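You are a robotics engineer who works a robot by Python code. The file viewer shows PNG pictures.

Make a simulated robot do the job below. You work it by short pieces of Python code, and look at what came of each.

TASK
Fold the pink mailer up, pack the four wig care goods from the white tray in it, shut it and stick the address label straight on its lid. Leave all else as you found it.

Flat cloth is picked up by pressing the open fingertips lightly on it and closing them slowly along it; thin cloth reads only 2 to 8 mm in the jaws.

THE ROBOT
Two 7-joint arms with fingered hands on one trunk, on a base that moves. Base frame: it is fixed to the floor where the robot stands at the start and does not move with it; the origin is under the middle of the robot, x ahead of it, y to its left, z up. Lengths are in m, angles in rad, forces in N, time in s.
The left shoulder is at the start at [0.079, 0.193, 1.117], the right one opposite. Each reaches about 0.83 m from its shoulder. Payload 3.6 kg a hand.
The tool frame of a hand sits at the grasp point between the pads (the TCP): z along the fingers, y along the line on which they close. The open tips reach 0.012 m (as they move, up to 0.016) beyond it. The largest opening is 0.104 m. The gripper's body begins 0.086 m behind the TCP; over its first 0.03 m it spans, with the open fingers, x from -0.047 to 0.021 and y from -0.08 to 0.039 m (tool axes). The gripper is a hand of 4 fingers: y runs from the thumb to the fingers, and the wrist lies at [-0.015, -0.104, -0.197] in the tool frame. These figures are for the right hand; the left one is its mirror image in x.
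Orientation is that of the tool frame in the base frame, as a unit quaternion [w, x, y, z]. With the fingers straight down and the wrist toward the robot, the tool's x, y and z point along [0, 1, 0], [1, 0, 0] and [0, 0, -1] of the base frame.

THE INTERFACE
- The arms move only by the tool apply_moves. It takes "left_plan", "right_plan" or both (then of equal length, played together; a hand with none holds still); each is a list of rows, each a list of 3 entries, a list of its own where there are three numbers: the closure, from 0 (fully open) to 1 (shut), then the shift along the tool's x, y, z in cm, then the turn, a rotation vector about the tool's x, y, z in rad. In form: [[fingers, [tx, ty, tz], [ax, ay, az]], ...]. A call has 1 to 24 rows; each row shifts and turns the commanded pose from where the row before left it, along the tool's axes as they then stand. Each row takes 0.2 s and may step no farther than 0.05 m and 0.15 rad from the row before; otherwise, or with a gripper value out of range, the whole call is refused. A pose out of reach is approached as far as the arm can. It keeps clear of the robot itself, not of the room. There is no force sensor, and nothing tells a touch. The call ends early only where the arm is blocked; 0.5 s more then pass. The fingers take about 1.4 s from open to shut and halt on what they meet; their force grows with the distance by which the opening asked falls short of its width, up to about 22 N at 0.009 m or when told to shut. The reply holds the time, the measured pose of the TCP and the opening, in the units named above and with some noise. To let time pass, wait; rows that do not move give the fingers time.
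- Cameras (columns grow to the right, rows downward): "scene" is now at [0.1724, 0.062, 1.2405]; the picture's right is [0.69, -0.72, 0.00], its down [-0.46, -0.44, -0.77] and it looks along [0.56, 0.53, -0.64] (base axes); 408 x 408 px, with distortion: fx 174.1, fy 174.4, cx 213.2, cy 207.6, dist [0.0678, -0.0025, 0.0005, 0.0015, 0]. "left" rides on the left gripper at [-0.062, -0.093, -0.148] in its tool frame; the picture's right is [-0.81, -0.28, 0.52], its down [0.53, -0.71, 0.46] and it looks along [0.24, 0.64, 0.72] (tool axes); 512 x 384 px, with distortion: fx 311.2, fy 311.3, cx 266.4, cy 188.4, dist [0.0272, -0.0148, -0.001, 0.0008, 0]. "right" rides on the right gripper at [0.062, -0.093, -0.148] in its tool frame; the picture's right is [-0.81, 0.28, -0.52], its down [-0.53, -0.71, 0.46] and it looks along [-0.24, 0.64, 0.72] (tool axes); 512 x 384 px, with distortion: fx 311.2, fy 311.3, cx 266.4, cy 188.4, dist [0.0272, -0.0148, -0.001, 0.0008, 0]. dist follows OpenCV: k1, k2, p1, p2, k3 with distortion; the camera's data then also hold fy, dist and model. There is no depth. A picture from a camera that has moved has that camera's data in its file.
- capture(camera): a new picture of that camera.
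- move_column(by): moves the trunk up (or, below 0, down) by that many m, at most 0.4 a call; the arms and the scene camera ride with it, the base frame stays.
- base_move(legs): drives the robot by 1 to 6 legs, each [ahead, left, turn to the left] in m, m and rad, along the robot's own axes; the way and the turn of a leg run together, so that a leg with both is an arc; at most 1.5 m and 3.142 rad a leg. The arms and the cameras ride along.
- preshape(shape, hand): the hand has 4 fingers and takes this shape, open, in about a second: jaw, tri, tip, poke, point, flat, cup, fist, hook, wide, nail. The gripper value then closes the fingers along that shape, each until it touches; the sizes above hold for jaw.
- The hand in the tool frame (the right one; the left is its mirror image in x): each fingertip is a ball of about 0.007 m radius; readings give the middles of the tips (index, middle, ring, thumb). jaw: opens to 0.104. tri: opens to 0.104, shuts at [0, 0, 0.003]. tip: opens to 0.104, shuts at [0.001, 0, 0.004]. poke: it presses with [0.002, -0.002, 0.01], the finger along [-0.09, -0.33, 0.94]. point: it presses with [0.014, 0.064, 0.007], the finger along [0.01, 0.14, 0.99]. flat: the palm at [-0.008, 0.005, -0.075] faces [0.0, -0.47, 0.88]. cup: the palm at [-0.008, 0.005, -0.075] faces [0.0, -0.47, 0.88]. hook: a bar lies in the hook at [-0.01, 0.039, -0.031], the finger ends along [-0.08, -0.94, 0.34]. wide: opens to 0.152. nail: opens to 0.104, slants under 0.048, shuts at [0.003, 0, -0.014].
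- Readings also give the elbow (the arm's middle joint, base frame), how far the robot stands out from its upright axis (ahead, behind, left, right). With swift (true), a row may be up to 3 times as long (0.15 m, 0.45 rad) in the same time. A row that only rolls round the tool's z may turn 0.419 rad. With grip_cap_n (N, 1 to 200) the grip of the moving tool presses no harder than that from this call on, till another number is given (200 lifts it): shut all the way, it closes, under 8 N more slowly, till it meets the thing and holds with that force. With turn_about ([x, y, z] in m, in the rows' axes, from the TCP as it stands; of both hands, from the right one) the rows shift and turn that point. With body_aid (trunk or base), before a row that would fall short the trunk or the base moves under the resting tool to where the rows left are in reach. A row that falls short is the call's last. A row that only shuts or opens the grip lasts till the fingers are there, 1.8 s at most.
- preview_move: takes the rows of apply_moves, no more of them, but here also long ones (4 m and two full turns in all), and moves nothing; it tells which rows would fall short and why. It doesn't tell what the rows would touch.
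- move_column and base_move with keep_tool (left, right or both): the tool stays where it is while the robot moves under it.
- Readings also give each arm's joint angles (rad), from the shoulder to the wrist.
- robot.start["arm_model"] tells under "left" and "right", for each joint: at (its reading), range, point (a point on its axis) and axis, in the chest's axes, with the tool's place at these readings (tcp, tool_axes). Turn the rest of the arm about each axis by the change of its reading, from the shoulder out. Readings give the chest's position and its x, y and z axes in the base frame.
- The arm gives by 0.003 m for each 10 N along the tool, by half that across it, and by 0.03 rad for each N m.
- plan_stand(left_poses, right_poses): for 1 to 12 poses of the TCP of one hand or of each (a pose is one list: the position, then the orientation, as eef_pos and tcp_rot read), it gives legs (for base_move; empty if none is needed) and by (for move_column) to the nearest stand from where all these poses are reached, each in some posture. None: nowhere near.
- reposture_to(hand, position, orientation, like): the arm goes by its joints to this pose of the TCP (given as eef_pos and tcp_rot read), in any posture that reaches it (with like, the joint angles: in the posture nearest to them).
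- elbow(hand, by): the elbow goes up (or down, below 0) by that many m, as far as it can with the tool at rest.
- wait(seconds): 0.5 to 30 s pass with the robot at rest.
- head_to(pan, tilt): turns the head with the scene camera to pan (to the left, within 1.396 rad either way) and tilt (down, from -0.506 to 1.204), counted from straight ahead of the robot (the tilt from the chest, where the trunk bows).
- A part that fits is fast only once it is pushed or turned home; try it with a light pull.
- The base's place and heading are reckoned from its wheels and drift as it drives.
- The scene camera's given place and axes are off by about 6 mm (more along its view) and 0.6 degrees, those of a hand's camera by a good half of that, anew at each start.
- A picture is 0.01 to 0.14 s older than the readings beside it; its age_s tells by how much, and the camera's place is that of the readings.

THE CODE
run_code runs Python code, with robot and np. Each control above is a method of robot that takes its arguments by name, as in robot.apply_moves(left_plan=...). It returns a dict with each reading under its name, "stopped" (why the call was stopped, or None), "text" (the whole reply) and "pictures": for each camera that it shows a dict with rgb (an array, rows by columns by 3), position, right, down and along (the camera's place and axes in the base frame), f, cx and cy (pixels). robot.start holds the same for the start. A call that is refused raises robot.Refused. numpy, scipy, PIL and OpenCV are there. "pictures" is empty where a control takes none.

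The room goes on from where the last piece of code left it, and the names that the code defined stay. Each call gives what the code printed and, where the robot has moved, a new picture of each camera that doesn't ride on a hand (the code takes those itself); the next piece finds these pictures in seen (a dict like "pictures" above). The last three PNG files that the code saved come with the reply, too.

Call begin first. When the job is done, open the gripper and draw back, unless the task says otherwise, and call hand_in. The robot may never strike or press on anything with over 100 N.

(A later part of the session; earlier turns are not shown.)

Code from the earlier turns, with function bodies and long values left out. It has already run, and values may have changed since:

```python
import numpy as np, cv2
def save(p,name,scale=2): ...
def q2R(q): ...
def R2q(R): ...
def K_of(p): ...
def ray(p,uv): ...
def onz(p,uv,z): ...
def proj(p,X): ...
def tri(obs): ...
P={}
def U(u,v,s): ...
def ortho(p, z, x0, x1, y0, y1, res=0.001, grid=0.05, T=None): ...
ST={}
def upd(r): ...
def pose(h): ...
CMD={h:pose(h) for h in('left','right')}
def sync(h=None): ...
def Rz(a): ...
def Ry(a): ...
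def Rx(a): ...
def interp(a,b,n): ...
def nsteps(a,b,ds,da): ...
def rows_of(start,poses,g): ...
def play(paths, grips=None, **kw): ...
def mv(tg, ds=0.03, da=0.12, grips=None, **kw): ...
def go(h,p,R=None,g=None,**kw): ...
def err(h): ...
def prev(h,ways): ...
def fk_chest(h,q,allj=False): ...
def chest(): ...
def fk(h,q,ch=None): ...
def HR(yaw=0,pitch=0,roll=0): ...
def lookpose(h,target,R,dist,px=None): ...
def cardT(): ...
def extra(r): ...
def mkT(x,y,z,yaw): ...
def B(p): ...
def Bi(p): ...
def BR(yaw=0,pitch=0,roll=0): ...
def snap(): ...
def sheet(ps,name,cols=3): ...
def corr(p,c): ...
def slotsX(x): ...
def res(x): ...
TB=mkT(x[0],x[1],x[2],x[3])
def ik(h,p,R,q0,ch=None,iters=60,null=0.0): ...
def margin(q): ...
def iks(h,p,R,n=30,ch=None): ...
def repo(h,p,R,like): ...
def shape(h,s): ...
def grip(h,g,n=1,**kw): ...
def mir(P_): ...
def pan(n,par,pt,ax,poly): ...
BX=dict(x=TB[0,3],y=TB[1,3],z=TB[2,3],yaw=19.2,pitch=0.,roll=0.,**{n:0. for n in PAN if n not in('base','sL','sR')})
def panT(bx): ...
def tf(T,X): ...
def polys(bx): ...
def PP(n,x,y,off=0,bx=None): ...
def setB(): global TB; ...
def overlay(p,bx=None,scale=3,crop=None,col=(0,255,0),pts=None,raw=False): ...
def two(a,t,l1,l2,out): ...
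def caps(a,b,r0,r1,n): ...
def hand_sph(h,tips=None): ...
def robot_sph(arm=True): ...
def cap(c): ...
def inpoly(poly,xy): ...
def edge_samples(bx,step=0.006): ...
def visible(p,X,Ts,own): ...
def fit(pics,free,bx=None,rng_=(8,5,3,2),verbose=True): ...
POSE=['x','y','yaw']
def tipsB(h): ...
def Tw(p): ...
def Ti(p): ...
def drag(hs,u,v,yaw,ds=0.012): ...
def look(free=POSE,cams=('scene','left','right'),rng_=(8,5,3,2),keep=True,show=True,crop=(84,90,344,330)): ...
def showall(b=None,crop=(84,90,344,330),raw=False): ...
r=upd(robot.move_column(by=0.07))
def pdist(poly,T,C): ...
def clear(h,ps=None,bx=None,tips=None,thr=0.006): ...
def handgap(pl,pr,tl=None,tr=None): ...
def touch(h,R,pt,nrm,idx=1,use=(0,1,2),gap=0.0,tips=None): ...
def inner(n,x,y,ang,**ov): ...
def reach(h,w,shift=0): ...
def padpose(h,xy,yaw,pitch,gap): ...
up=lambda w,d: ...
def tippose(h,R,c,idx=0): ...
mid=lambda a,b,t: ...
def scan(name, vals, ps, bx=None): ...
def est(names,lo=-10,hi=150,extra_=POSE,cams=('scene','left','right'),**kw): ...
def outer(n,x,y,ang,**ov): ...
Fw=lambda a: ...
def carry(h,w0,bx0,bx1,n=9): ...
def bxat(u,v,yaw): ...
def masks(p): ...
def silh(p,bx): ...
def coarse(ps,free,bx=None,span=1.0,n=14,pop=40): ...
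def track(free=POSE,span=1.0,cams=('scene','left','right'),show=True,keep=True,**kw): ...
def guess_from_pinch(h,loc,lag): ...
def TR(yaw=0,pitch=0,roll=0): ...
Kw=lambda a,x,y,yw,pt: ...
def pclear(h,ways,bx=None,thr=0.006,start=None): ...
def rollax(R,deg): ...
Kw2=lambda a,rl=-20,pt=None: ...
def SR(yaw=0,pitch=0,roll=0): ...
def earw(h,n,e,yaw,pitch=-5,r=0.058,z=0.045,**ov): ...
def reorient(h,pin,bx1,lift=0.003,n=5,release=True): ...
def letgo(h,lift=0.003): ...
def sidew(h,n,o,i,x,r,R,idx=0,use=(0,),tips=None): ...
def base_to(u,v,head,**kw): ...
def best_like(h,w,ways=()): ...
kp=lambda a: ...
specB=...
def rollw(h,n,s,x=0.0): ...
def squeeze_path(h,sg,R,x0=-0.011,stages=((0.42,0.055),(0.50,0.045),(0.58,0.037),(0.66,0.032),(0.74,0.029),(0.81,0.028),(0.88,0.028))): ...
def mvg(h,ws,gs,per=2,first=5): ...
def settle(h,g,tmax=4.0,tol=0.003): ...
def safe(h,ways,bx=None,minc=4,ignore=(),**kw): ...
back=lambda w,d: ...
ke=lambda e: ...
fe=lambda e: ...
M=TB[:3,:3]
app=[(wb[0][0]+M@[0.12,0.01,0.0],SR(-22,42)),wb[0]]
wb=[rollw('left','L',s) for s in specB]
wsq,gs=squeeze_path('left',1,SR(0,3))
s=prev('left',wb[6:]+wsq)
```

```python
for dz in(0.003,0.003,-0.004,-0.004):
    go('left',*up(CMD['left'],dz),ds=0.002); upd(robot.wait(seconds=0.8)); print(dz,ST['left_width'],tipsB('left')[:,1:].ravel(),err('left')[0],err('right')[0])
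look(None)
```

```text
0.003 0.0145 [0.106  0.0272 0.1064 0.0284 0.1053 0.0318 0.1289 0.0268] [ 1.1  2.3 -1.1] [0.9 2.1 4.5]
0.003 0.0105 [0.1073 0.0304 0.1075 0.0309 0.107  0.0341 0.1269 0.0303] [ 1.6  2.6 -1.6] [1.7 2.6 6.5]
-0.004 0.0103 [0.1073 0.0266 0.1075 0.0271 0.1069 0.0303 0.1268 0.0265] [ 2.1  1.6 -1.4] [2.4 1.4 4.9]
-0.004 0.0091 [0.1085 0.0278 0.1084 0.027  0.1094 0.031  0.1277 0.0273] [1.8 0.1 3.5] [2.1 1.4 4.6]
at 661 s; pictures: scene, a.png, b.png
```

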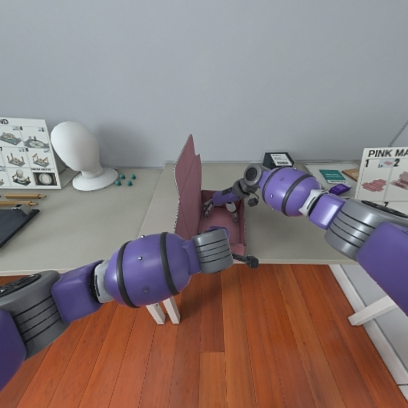

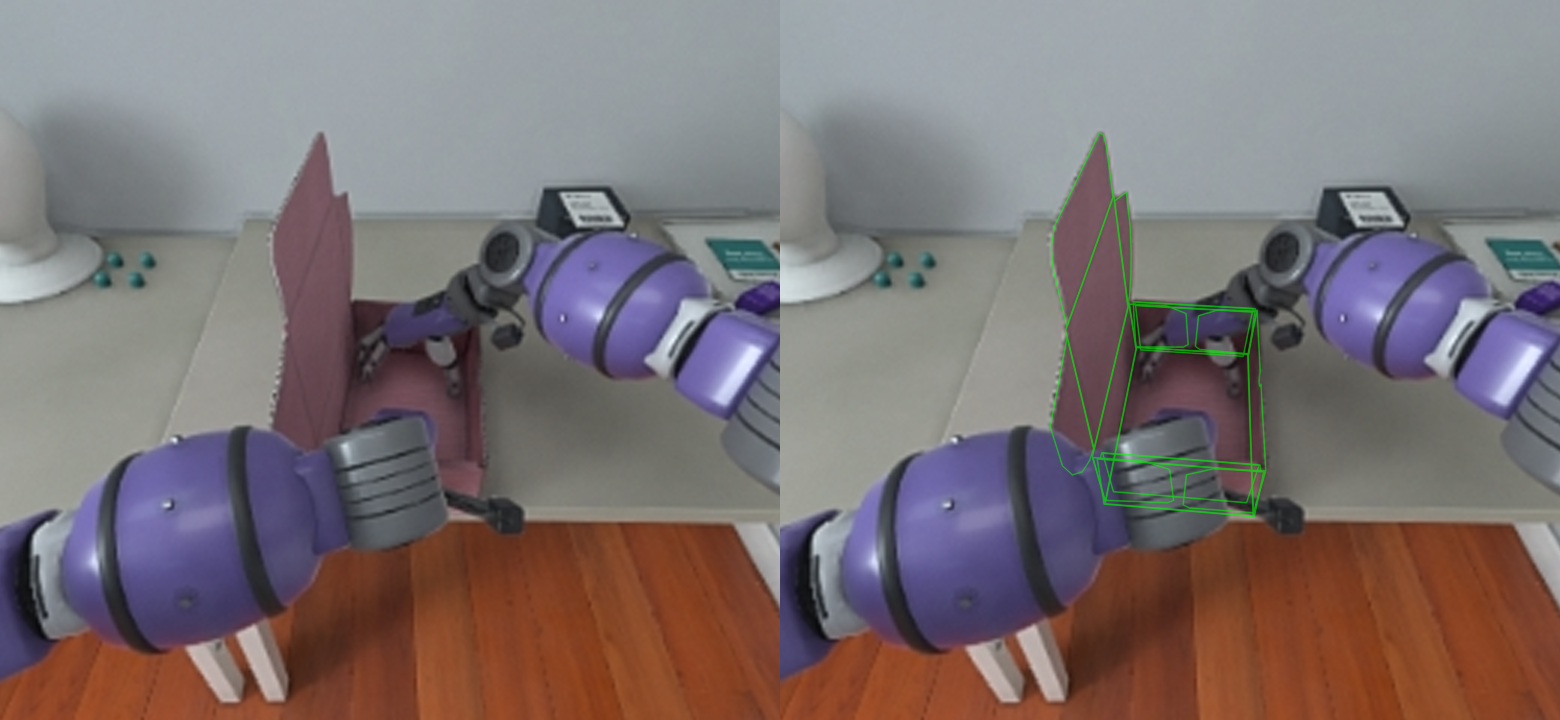

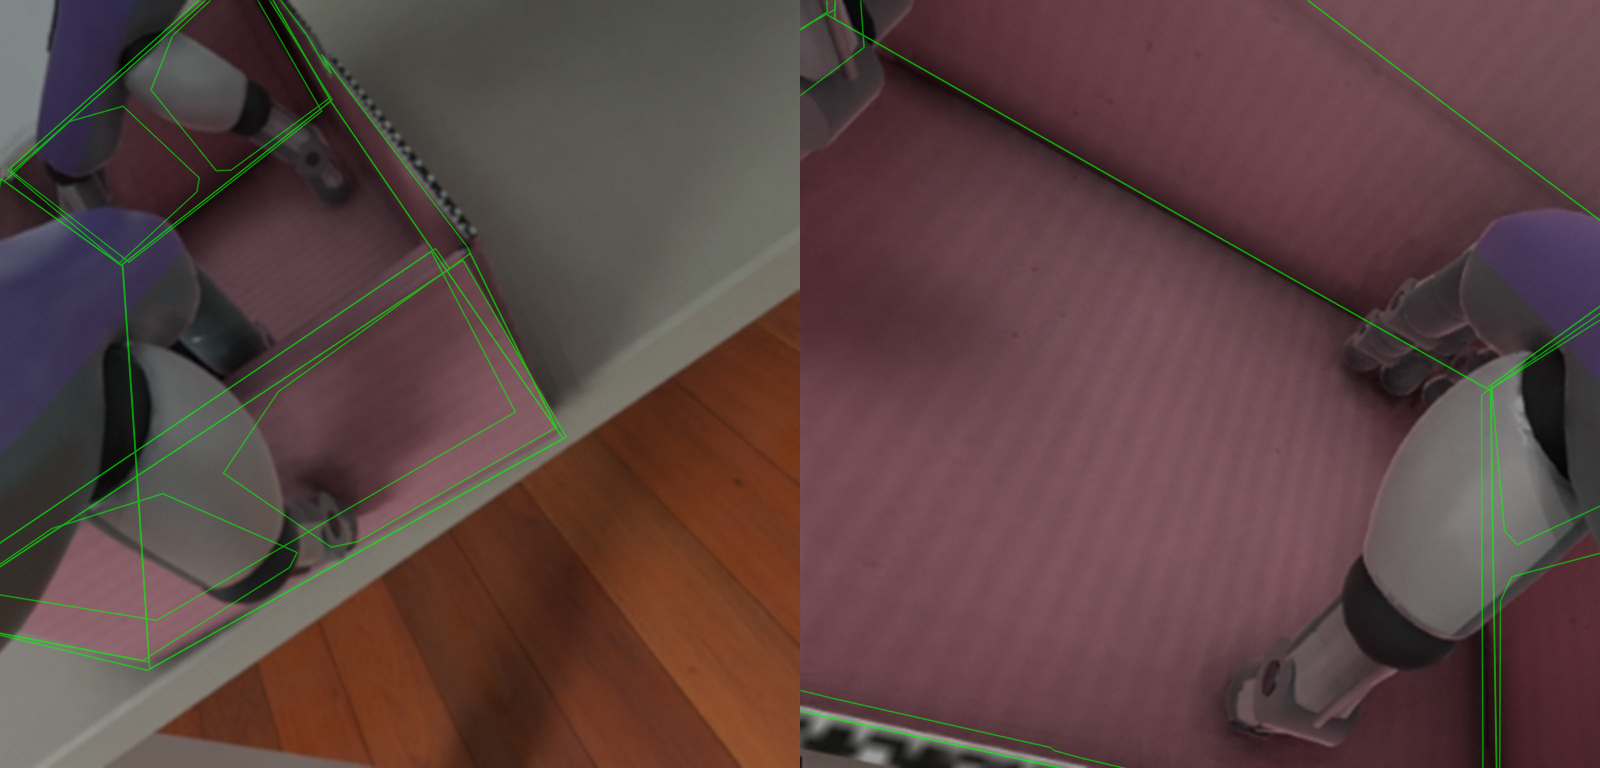

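```python
grip('left',0.55,n=3); upd(robot.wait(seconds=0.8)); print(ST['left_width'],tipsB('left')[:,1])
BX.update(iL=180,oL=90,keL=90,feL=90)
go('left',*up(CMD['left'],0.085),ds=0.015)
print(safe('left',[(CMD['left'][0]+TB[:3,:3]@[-0.01,0.08,0.02],SR(0,12))]))
go('right',*up(CMD['right'],0.02),ds=0.01)
w=(B([-0.04,-0.04,0.13]),BR(25,0)); print(reach('right',w))
safe('right',[up(CMD['right'],0.1),w],minc=2)
look(POSE+['oL','F','K'],rng_=(4,3,2)); save(P['r'],'c.png')
```

```text
0.0454 [0.0879 0.0884 0.0873 0.1493]
True
0.578
{'x': 0.3779, 'y': 0.4679, 'yaw': 114.2, 'oL': 92.7, 'F': 87.9, 'K': 85.4} n 757 med 0.48
at 672 s; pictures: scene, a.png, b.png, c.png
```

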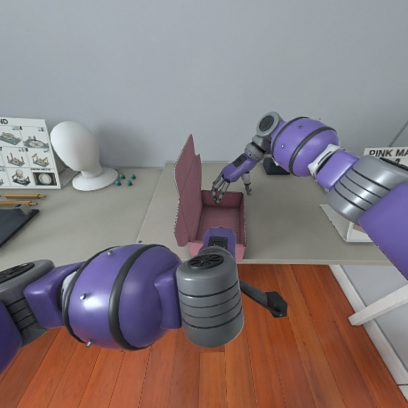

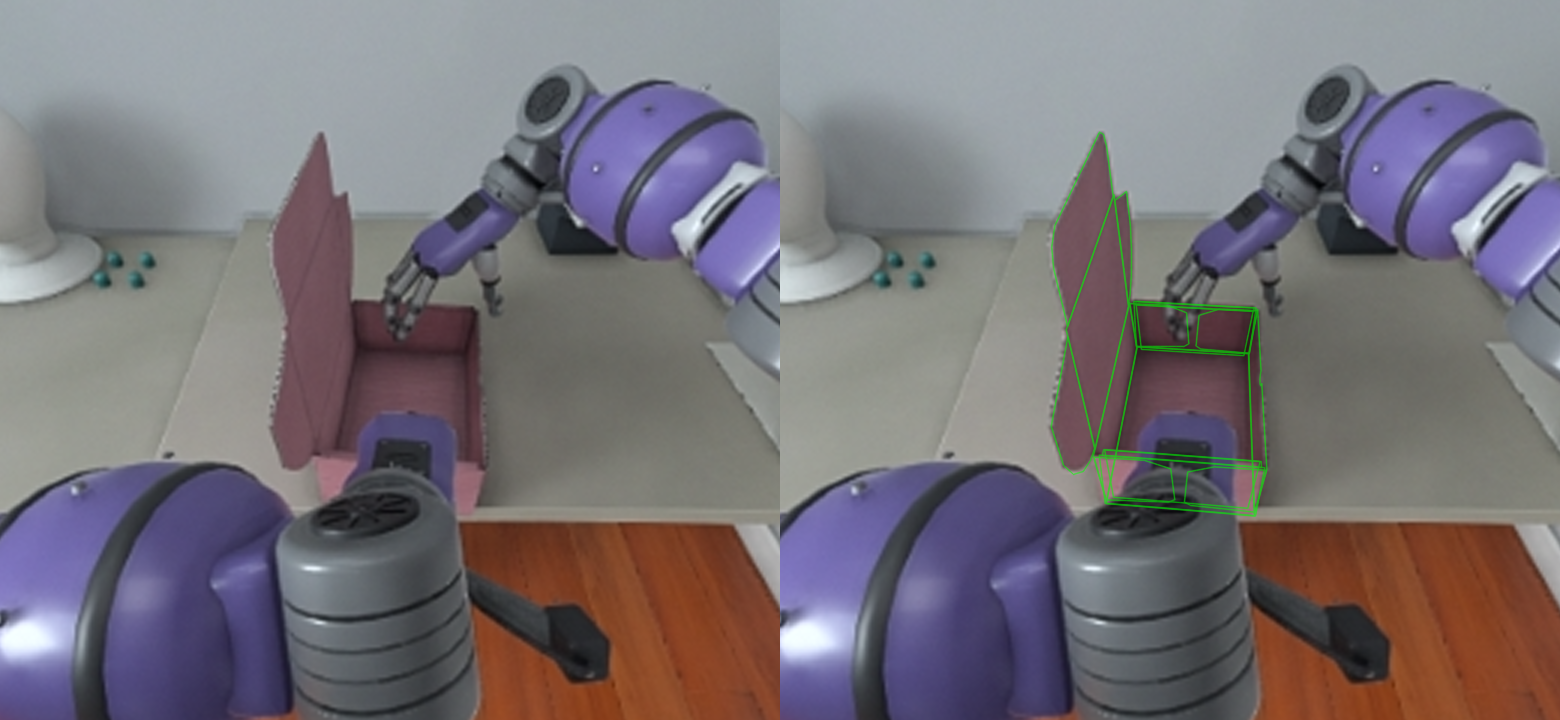

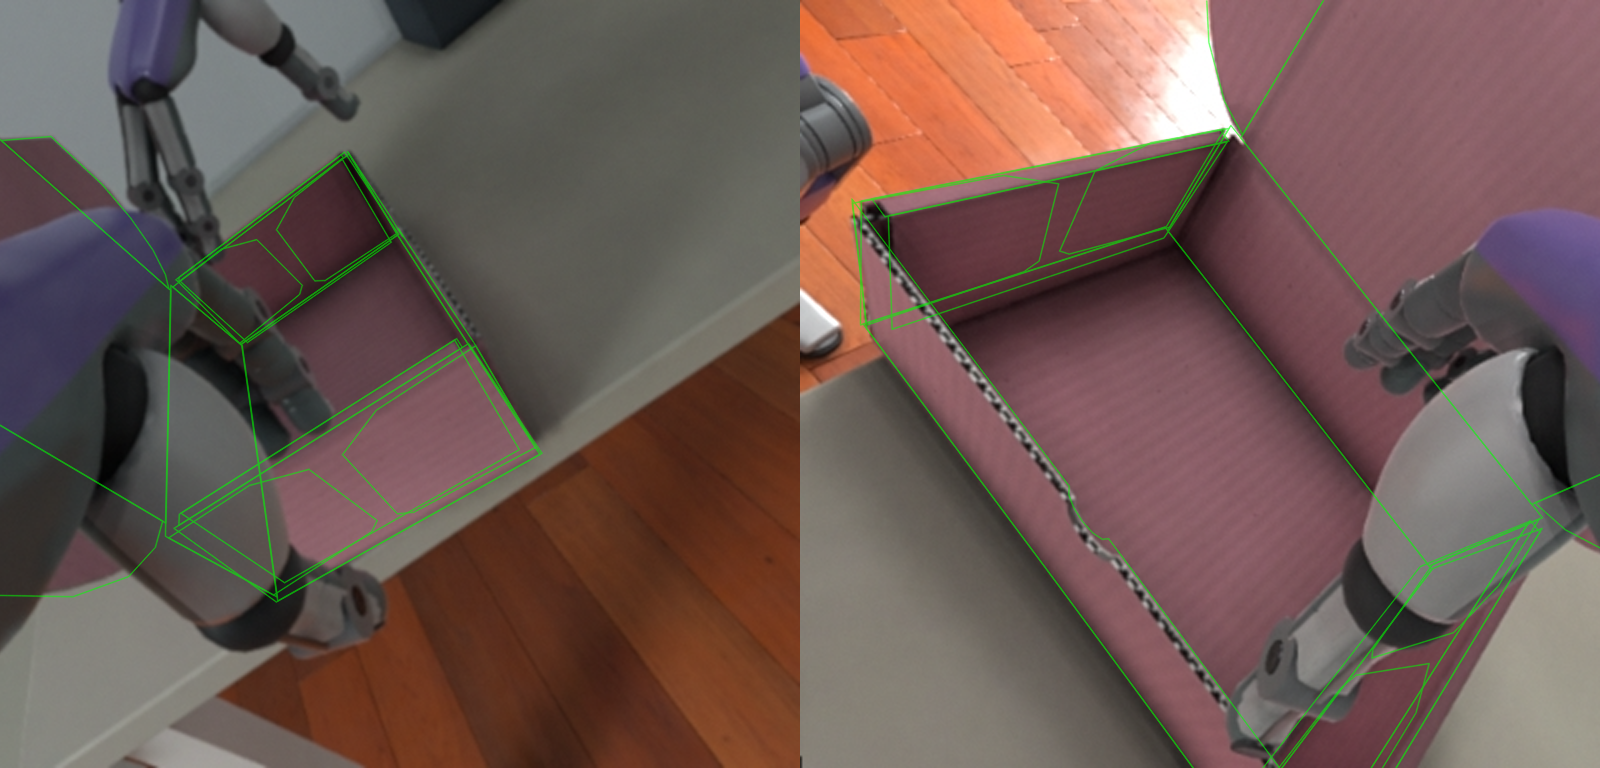

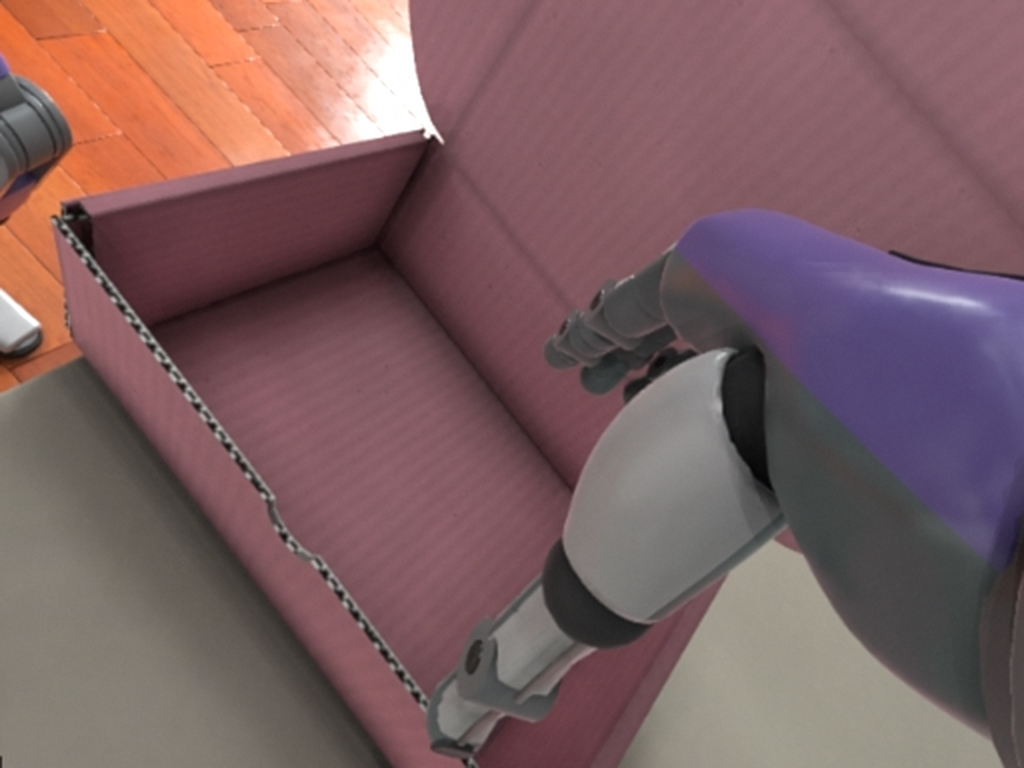

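```python
BX.update(oL=90,iL=180)
safe('left',[(Tw([0.30,0.36,0.14]),TR(-15,12)),(Tw([0.30,0.55,0.15]),TR(-35,10))]); print(ST['left_joint angles'])
safe('right',[(Tw([0.52,0.08,0.15]),TR(60,0)),(Tw([0.40,0.0,0.12]),TR(30,0))]); print(ST['right_joint angles'])
r=upd(robot.head_to(pan=-0.7,tilt=0.45))
print(r['text'])
P['s']=cap('scene'); save(P['s'],'a.png',3)
```

```text
Traceback (most recent call last):
  File "code118", line 2, in <module>
    safe('left',[(Tw([0.30,0.36,0.14]),TR(-15,12)),(Tw([0.30,0.55,0.15]),TR(-35,10))]); print(ST['left_joint angles'])
    ~~~~^^^^^^^^^^^^^^^^^^^^^^^^^^^^^^^^^^^^^^^^^^^^^^^^^^^^^^^^^^^^^^^^^^^^^^^^^^^^^^
  File "code90", line 5, in safe
    if c or not s.startswith('every'): raise RuntimeError('%s not safe: %s %s'%(h,c,s.split('\n')[0]))
                                       ^^^^^^^^^^^^^^^^^^^^^^^^^^^^^^^^^^^^^^^^^^^^^^^^^^^^^^^^^^^^^^^
RuntimeError: left not safe: {} left hand would fall short: row 1, 2 (row 1: joint 4 at its end (1 is at the shoulder); short by 0.079 m and 0.087 rad; another posture of the arm reaches the last pose; with body_aid the robot looks for a place from which the rows are in reach)
at 672 s; pictures: scene
```

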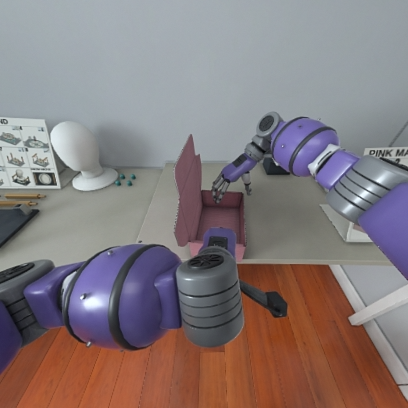

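```python
print(Ti(CMD['left'][0]),ST['left_joint angles'])
ways=[(Tw([0.335,0.26,0.09]),TR(-10,12)),(Tw([0.33,0.42,0.05]),TR(-30,12)),(Tw([0.32,0.58,0.10]),TR(-40,10))]
print([reach('left',w) for w in ways],pclear('left',ways,thr=0.02),prev('left',ways)[:200])
safe('left',ways); print(ST['left_joint angles'])
safe('right',[(Tw([0.52,0.08,0.15]),TR(60,0)),(Tw([0.40,0.0,0.12]),TR(30,0))]); print(ST['right_joint angles'])
r=upd(robot.head_to(pan=-0.7,tilt=0.45))
print(r['text'])
P['s']=cap('scene'); save(P['s'],'a.png',3)
```

```text
[0.35469598 0.22289998 0.1337    ] [1.461, 0.227, -1.445, 2.29, 0.223, -1.857, 1.363]
[0.276, 0.288, 0.359] {'duL': ('f2', 3, 1)} every row is in reach
left fingertips at the last pose, as now bent (base frame): [[0.028, 0.652, 0.901], [0.032, 0.669, 0.901], [0.035, 0.684, 0.904], [-0.03, 0.669, 0.892]]
Traceback (most recent call last):
  File "code119", line 4, in <module>
    safe('left',ways); print(ST['left_joint angles'])
    ~~~~^^^^^^^^^^^^^
  File "code90", line 5, in safe
    if c or not s.startswith('every'): raise RuntimeError('%s not safe: %s %s'%(h,c,s.split('\n')[0]))
                                       ^^^^^^^^^^^^^^^^^^^^^^^^^^^^^^^^^^^^^^^^^^^^^^^^^^^^^^^^^^^^^^^
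RuntimeError: left not safe: {'duL': ('f2', 3, 1)} every row is in reach
at 672 s; pictures: scene
```

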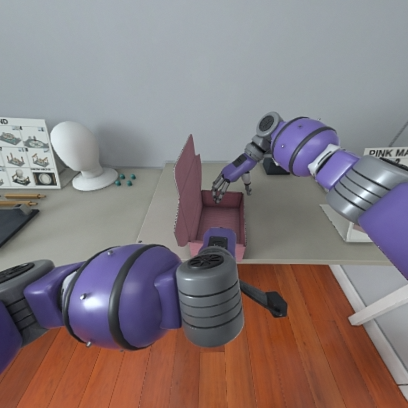

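```python
ways=[(Tw([0.335,0.23,0.08]),TR(-10,12)),(Tw([0.325,0.27,0.035]),TR(-15,12)),(Tw([0.315,0.43,0.035]),TR(-30,12)),(Tw([0.32,0.58,0.10]),TR(-40,10))]
print([reach('left',w) for w in ways],pclear('left',ways,thr=0.03))
safe('left',ways,minc=10); print(ST['left_joint angles'])
safe('right',[(Tw([0.52,0.08,0.15]),TR(60,0)),(Tw([0.40,0.0,0.12]),TR(30,0))]); print(ST['right_joint angles'])
r=upd(robot.head_to(pan=-0.7,tilt=0.45))
print(r['text'])
P['s']=cap('scene'); save(P['s'],'a.png',3)
```

```text
[0.296, 0.292, 0.289, 0.359] {}
[2.032, 1.539, -1.946, 2.054, 1.932, -0.511, -0.733]
[1.34, 1.737, -1.227, 2.342, 1.08, -0.656, 0.525]
clock: 681.1
left_eef_pos: [0.0024, 0.6649, 0.8991]
left_tcp_rot: [0.067, 0.768, 0.634, 0.056]
left_width: 0.0454
left_shape: jaw
left_fingertips: [[-0.006, 0.0306, 0.0042], [0.0108, 0.0303, 0.004], [0.0275, 0.0316, 0.0009], [-0.0001, -0.0308, 0.0032]]
left_joint angles: [2.028, 1.538, -1.948, 2.051, 1.936, -0.51, -0.738]
left_elbow: [-0.3914, 0.634, 1.1773]
right_eef_pos: [0.3529, 0.1951, 0.9181]
right_tcp_rot: [0.0, 0.264, 0.965, -0.002]
right_width: 0.1039
right_shape: jaw
right_fingertips: [[0.0064, 0.0589, 0.0036], [-0.0115, 0.0588, 0.0041], [-0.0273, 0.06, -0.0004], [0.0001, -0.0597, 0.0022]]
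right_joint angles: [1.34, 1.735, -1.227, 2.34, 1.084, -0.66, 0.52]
right_elbow: [0.2277, -0.1606, 1.2087]
trunk travel left (down, up): [-0.419, 0.118]
robot x, y, heading: [-0.1437, 0.183, 0.708]
stands out: [0.485, 0.26, 0.568, 0.572]
chest position: [-0.1055, 0.2154, 1.196]
chest axes: [[0.678, 0.584, -0.4464], [-0.6526, 0.7577, 0.0], [0.3382, 0.2913, 0.8948]]
head pan, tilt: [-0.702, 0.45]
at 681 s; pictures: scene, a.png
```

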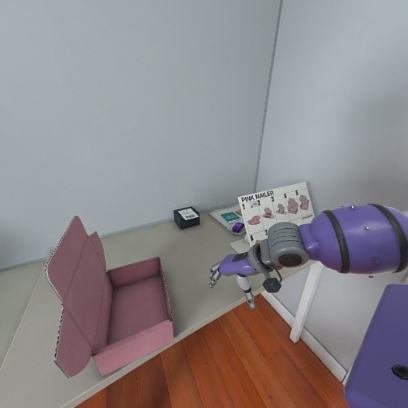

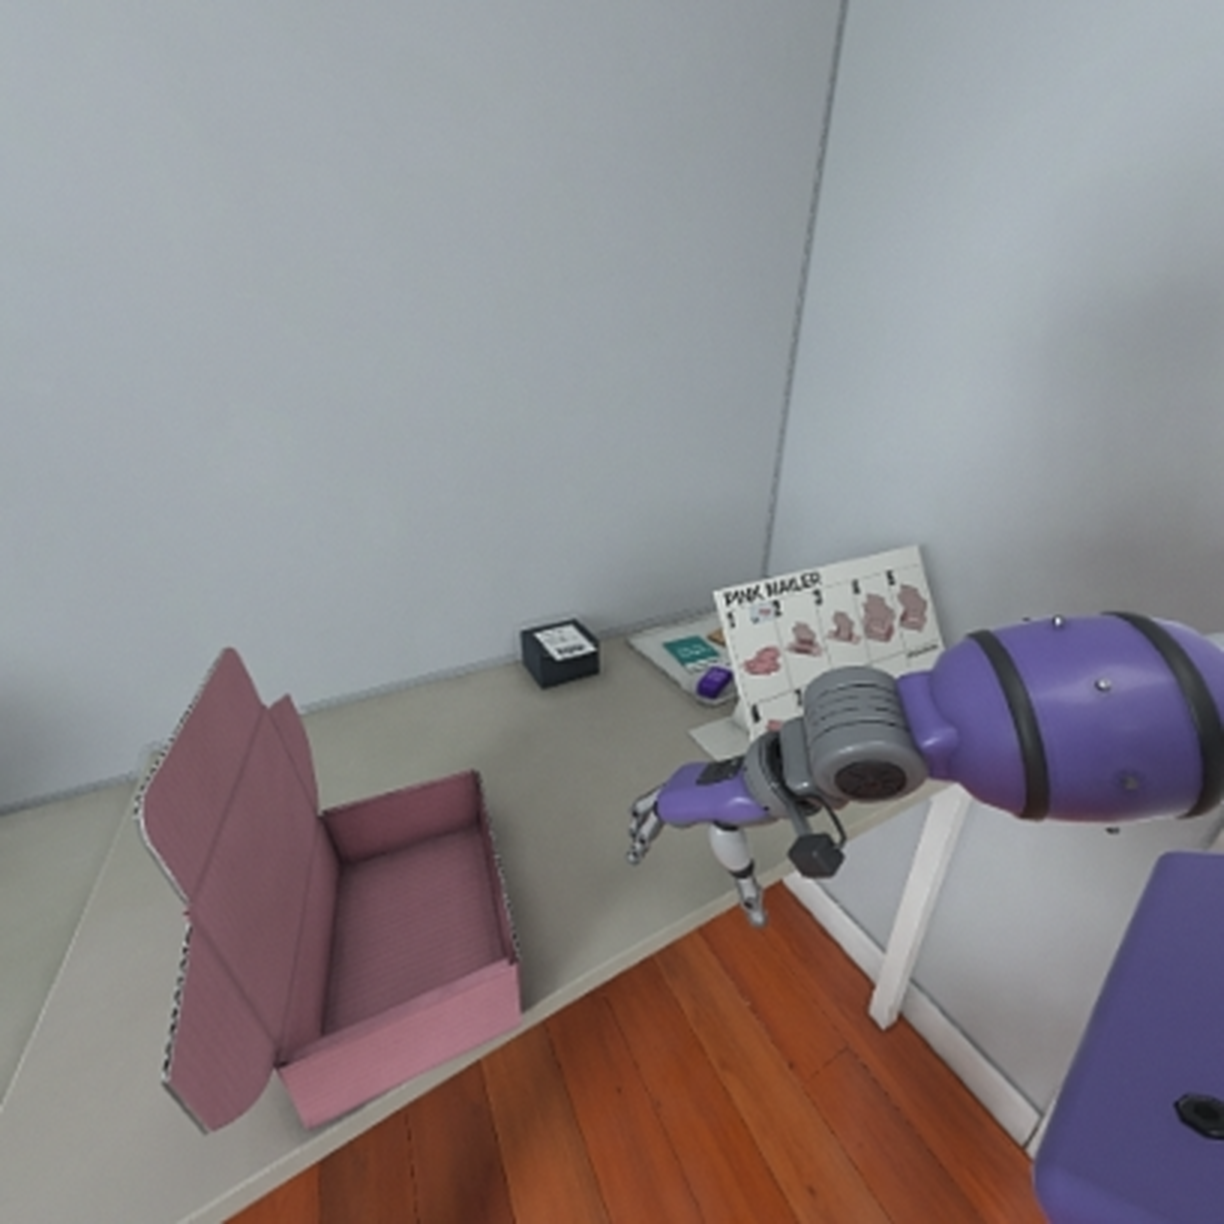

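```python
upd(robot.head_to(pan=0.0,tilt=1.2))
P['s']=cap('scene'); save(P['s'],'a.png',3); print(P['s']['position'],Ti(P['s']['position']),P['s']['along'])
print(Ti([*ST['robot x, y, heading'][:2],0]),Ti(chest()[0]))
print({k:v for k,v in robot.start.items() if k in('stands out','chest position','chest axes','trunk travel left (down, up)')})
```

```text
[-0.03132424  0.27794425  1.27390236] [0.10735325 0.25828182 0.47410236] [ 0.27382069  0.23351301 -0.93299345]
[-0.03696269  0.22972255 -0.7998    ] [0.01215561 0.2395405  0.3962    ]
{'trunk travel left (down, up)': [-0.35, 0.186], 'stands out': [0.441, 0.273, 0.565, 0.34], 'chest position': [0.0618, 0.0003, 1.129], 'chest axes': [[0.8513, 0.0, -0.5246], [0.0, 1.0, 0.0], [0.5246, 0.0, 0.8513]]}
at 683 s; pictures: scene, a.png
```

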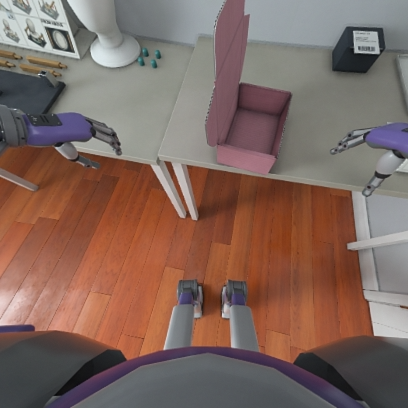

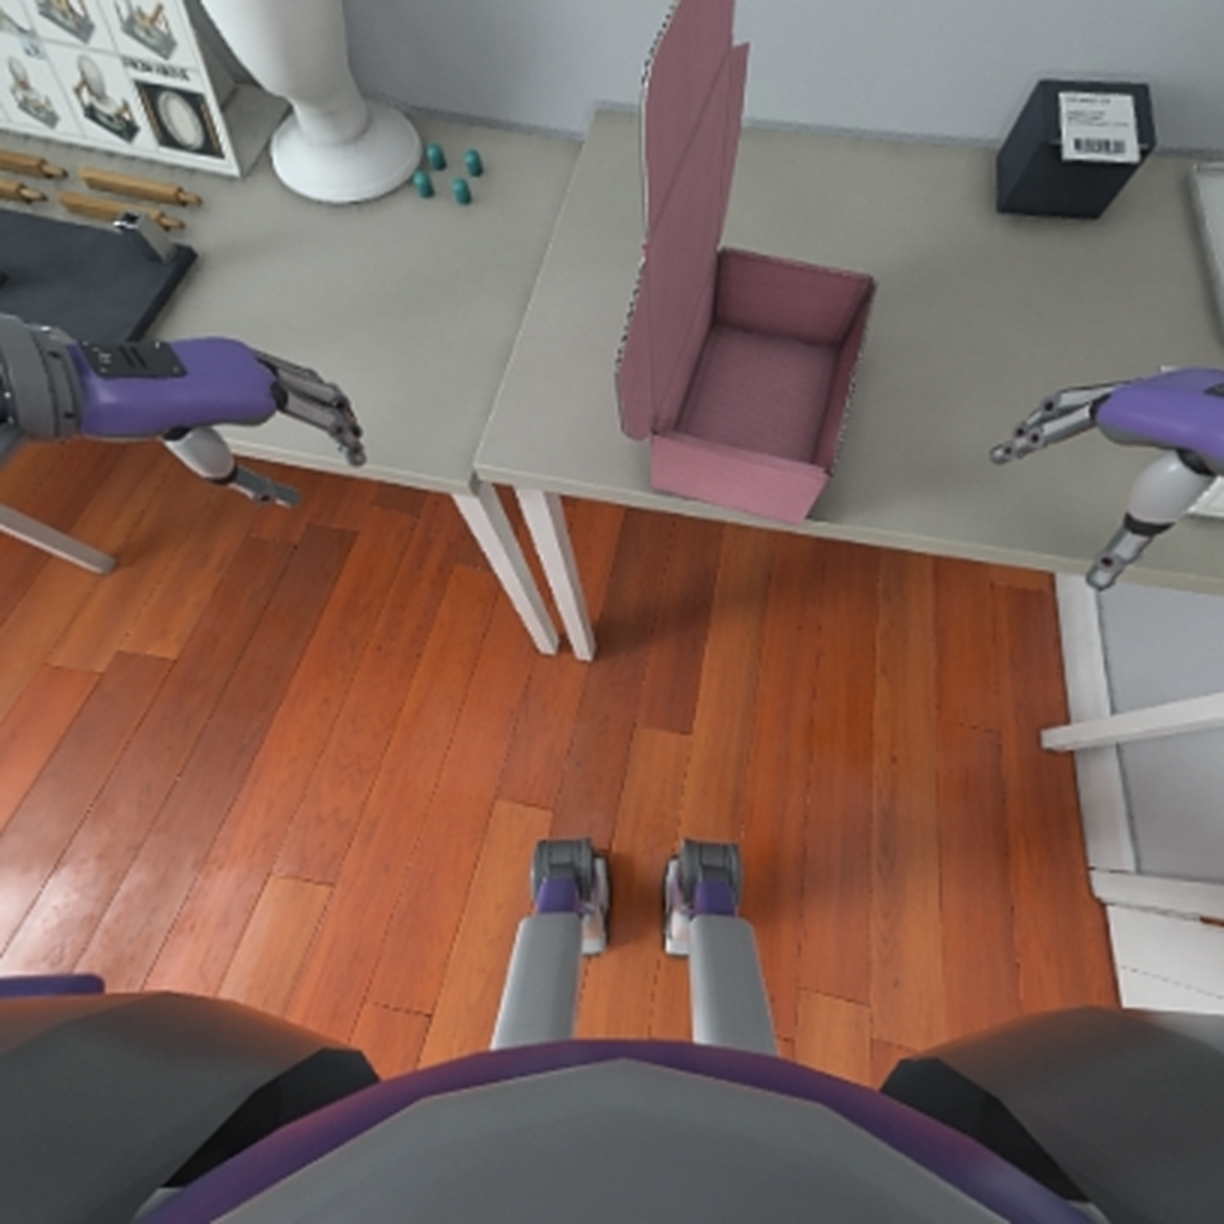

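```python
upd(robot.head_to(pan=-0.2,tilt=0.7))
shape('left','point')
look(POSE+['K','lid'],rng_=(4,3,2),show=False)
def duw(h,n,e,R,a=0.062,b=0.05,idx=0,use=(0,),**ov):
    s=1 if n[-1]=='L' else -1
    return touch(h,R,*outer(n,0.16+a,s*(0.1145+b),e,**ov),idx=idx,use=use)
hold=(B([0.004,0.02,0.004]),BR(0,0))
for e,yws in((-22,(-60,-45)),(0,(-60,-45)),(30,(-50,-35)),(60,(-30,-15)),(90,(-10,0)),(110,(0,8)),(123,(4,12,20))):
  for yw in yws:
   for pt in(25,45):
    w=duw('left','duL',e,SR(yw,pt)); b=dict(BX,duL=max(e,0))
    print(e,yw,pt,reach('left',w),clear('left',w,b,thr=0.015),handgap(w,hold),{k:v for k,v in clear('right',up(hold,0.007),b,thr=0.02).items() if k[:2]=='du'})
```

```text
{'x': 0.3776, 'y': 0.4662, 'yaw': 114.1, 'K': 82.0, 'lid': 5.8} n 859 med 0.7
-22 -60 25 0.402 {} ('f0', 'palm', 144) {}
-22 -60 45 0.439 {} ('f0', 'palm', 144) {}
-22 -45 25 0.344 {} ('f0', 'palm', 144) {}
-22 -45 45 0.382 {} ('f0', 'palm', 144) {}
0 -60 25 0.387 {'duL': ('f0', 3)} ('f0', 'palm', 142) {}
0 -60 45 0.425 {'duL': ('f0', 3)} ('f0', 'palm', 142) {}
0 -45 25 0.33 {'duL': ('f0', 3)} ('f0', 'palm', 142) {}
0 -45 45 0.369 {'duL': ('f0', 3)} ('f0', 'palm', 142) {}
30 -50 25 0.34 {'duL': ('f0', 3)} ('f0', 'palm', 131) {}
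30 -50 45 0.378 {'duL': ('f0', 3)} ('f0', 'palm', 131) {}
30 -35 25 0.288 {'duL': ('f0', 3)} ('f0', 'palm', 131) {}
30 -35 45 0.327 {'duL': ('f0', 3)} ('f0', 'palm', 131) {}
60 -30 25 0.281 {'duL': ('f0', 3)} ('f0', 'palm', 114) {}
60 -30 45 0.319 {'duL': ('f0', 3)} ('f0', 'palm', 114) {}
60 -15 25 0.253 {'duL': ('f0', 3)} ('f0', 'palm', 114) {}
60 -15 45 0.292 {'duL': ('f0', 3)} ('f0', 'palm', 114) {}
90 -10 25 0.271 {'duL': ('f0', 3)} ('f0', 'palm', 91) {}
90 -10 45 0.306 {'duL': ('f0', 3)} ('f0', 'palm', 91) {}
90 0 25 0.273 {'duL': ('f0', 3)} ('f0', 'palm', 91) {}
90 0 45 0.309 {'duL': ('f0', 3)} ('f0', 'palm', 91) {}
110 0 25 0.288 {'duL': ('f0', 3)} ('f0', 'palm', 76) {}
110 0 45 0.321 {'duL': ('f0', 3)} ('f0', 'palm', 76) {}
110 8 25 0.298 {'duL': ('f0', 3)} ('f0', 'palm', 76) {}
110 8 45 0.332 {'duL': ('f0', 3)} ('f0', 'palm', 76) {}
123 4 25 0.3 {'duL': ('f0', 3)} ('f0', 'palm', 69) {}
123 4 45 0.332 {'duL': ('f0', 3)} ('f0', 'palm', 69) {}
123 12 25 0.313 {'duL': ('f0', 3)} ('f0', 'palm', 69) {}
123 12 45 0.346 {'duL': ('f0', 3)} ('f0', 'palm', 69) {}
123 20 25 0.332 {'duL': ('f0', 3)} ('f0', 'palm', 69) {}
123 20 45 0.365 {'duL': ('f0', 3)} ('f0', 'palm', 69) {}
at 686 s; pictures: scene
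```

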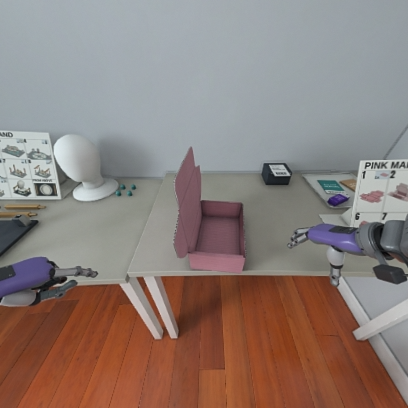

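```python
BX.update(K=85.5,lid=1.5); look(POSE,rng_=(4,3,2),show=False)
hold=(B([0.006,0.055,0.004]),BR(0,0))
du=lambda e:duw('left','duL',e,SR(np.interp(e,[0,30,60,90,110,123],[-45,-38,-22,-5,5,12]),45))
ws=[du(e) for e in(-25,0,30,60,90,110,123)]
print([handgap(w,hold) for w in ws],clear('right',up(hold,0.007),dict(BX,duL=123),thr=0.02))
safe('right',[(Tw([0.48,0.12,0.16]),TR(65,0)),(hold[0]+TB[:3,:3]@[-0.02,0,0.14],hold[1]),up(hold,0.10),(hold[0]+TB[:3,:3]@[-0.003,0,0.03],hold[1]),up(hold,0.012)],minc=3)
go('right',*hold,ds=0.006); print(err('right'))
s=prev('left',ws); print(s[:200]); assert s.startswith('every')
safe('left',ws[:1])
print(mv({'left':[du(e) for e in(0,15,30,45,60)]},ds=0.005),err('left'),err('right'))
BX.update(duL=50,lid=8); look(['duL','lid'],rng_=(8,5,3,2)); print(ST['left_joint angles'])
```

```text
{'x': 0.3769, 'y': 0.4678, 'yaw': 113.8} n 853 med 0.65
[('f0', 'palm', 116), ('f0', 'palm', 112), ('f0', 'palm', 101), ('f0', 'palm', 84), ('f0', 'palm', 62), ('f0', 'palm', 50), ('f0', 'palm', 45)] {'base': ('f1', 0), 'F': ('th', 19), 'K': ('f2', 7), 'table': ('f1', 3)}
(array([0.5, 2.1, 6.8]), array([1.4, 0.1, 0.1]))
every row is in reach
left fingertips at the last pose, as now bent (base frame): [[0.274, 0.468, 0.948], [0.187, 0.435, 0.938], [0.174, 0.444, 0.941], [0.242, 0.44, 0.943]]
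True (array([-0.9,  1.5, -0. ]), array([-0. , -0. , -0.2])) (array([1.8, 1.4, 5.6]), array([1.3, 0. , 0. ]))
{'duL': 40.5, 'lid': 18.0} n 543 med 0.75
[0.934, 0.916, -1.246, 2.281, 2.471, 0.592, -1.7]
at 699 s; pictures: scene, a.png, b.png
```

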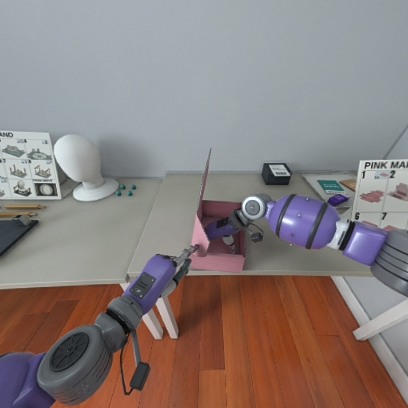

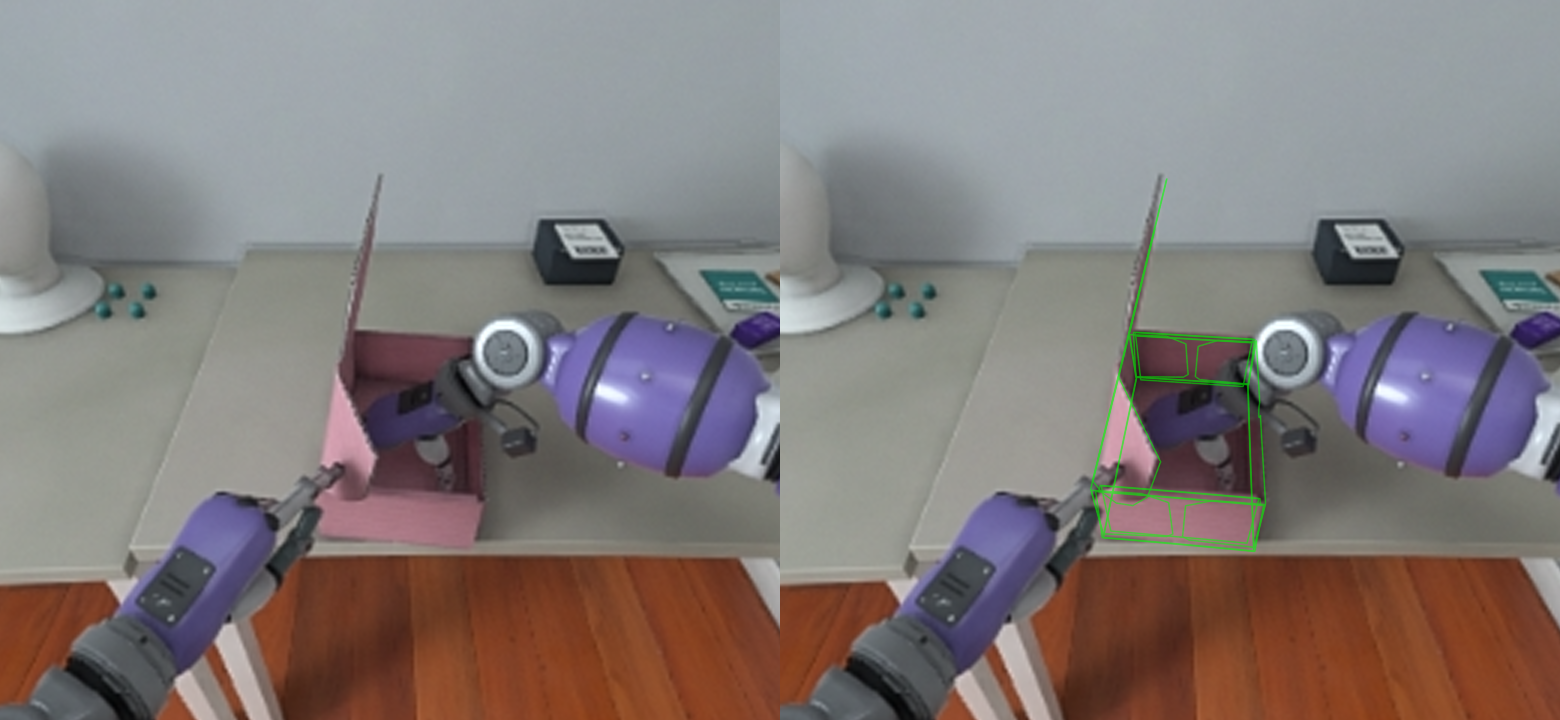

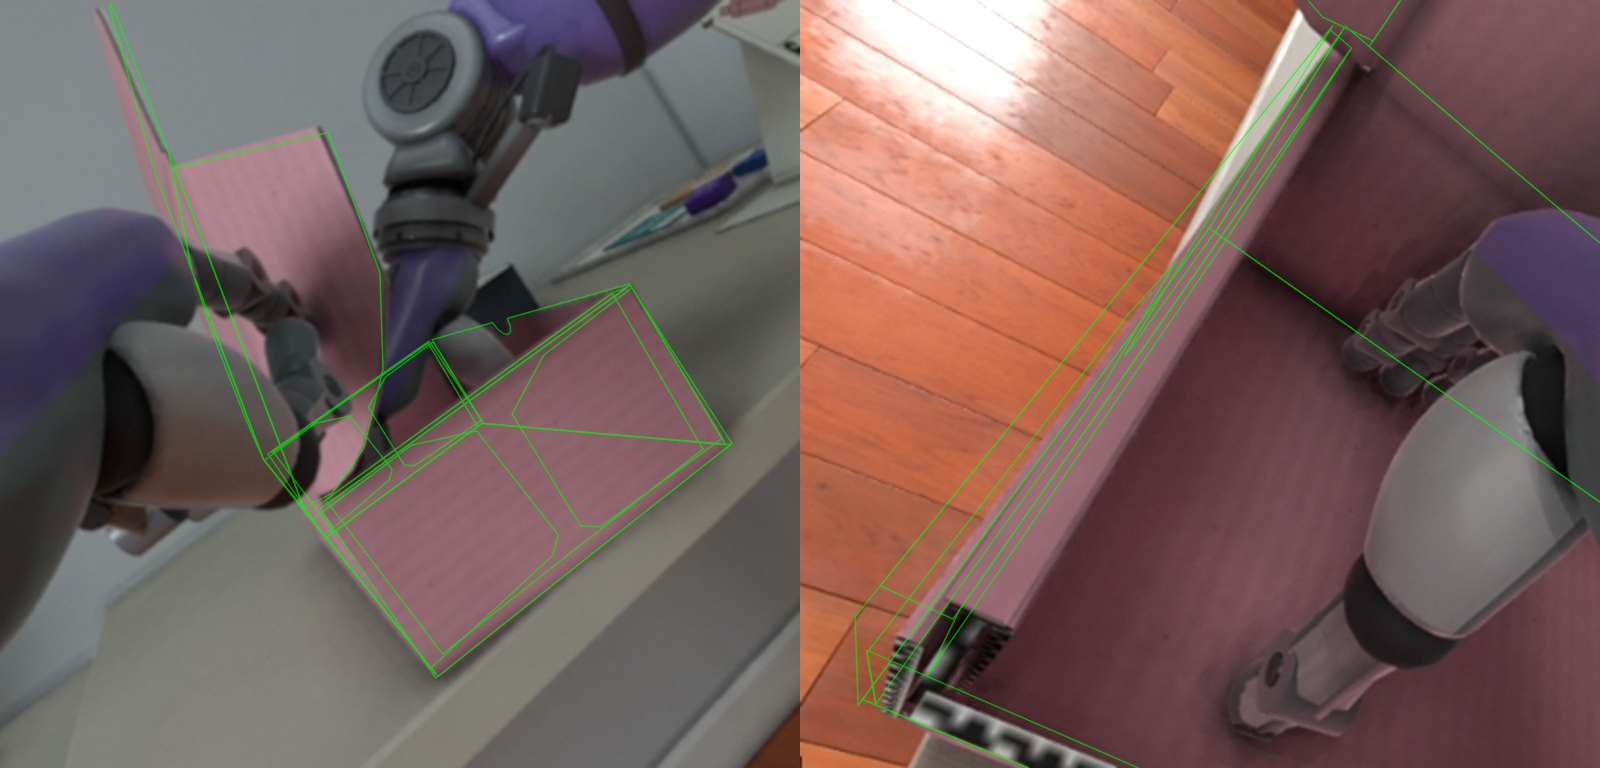

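```python
du=lambda e,l:duw('left','duL',e,SR(np.interp(e,[0,30,60,90,110,123],[-45,-38,-22,-5,5,12]),45),lid=l,b=0.052)
ws=[du(e,l) for e,l in((55,15),(70,12),(85,8),(98,5))]
s=prev('left',ws); print(s[:100]); assert s.startswith('every')
print(mv({'left':ws},ds=0.005),err('left'),err('right'))
BX.update(duL=95,lid=8); look(['duL','lid'],rng_=(8,5,3,2)); print(ST['left_joint angles'])
```

```text
every row is in reach
left fingertips at the last pose, as now bent (base frame): [[0.258, 0.452, 0.
True (array([ 0.6,  0.7, -1.1]), array([ 0. , -0.1, -0.2])) (array([2.5, 1.7, 7.2]), array([1.4, 0.2, 0.1]))
{'duL': 99.3, 'lid': 9.8} n 557 med 0.86
[0.84, 0.543, -1.267, 2.225, 2.363, 1.124, -1.878]
at 705 s; pictures: scene, a.png, b.png
```

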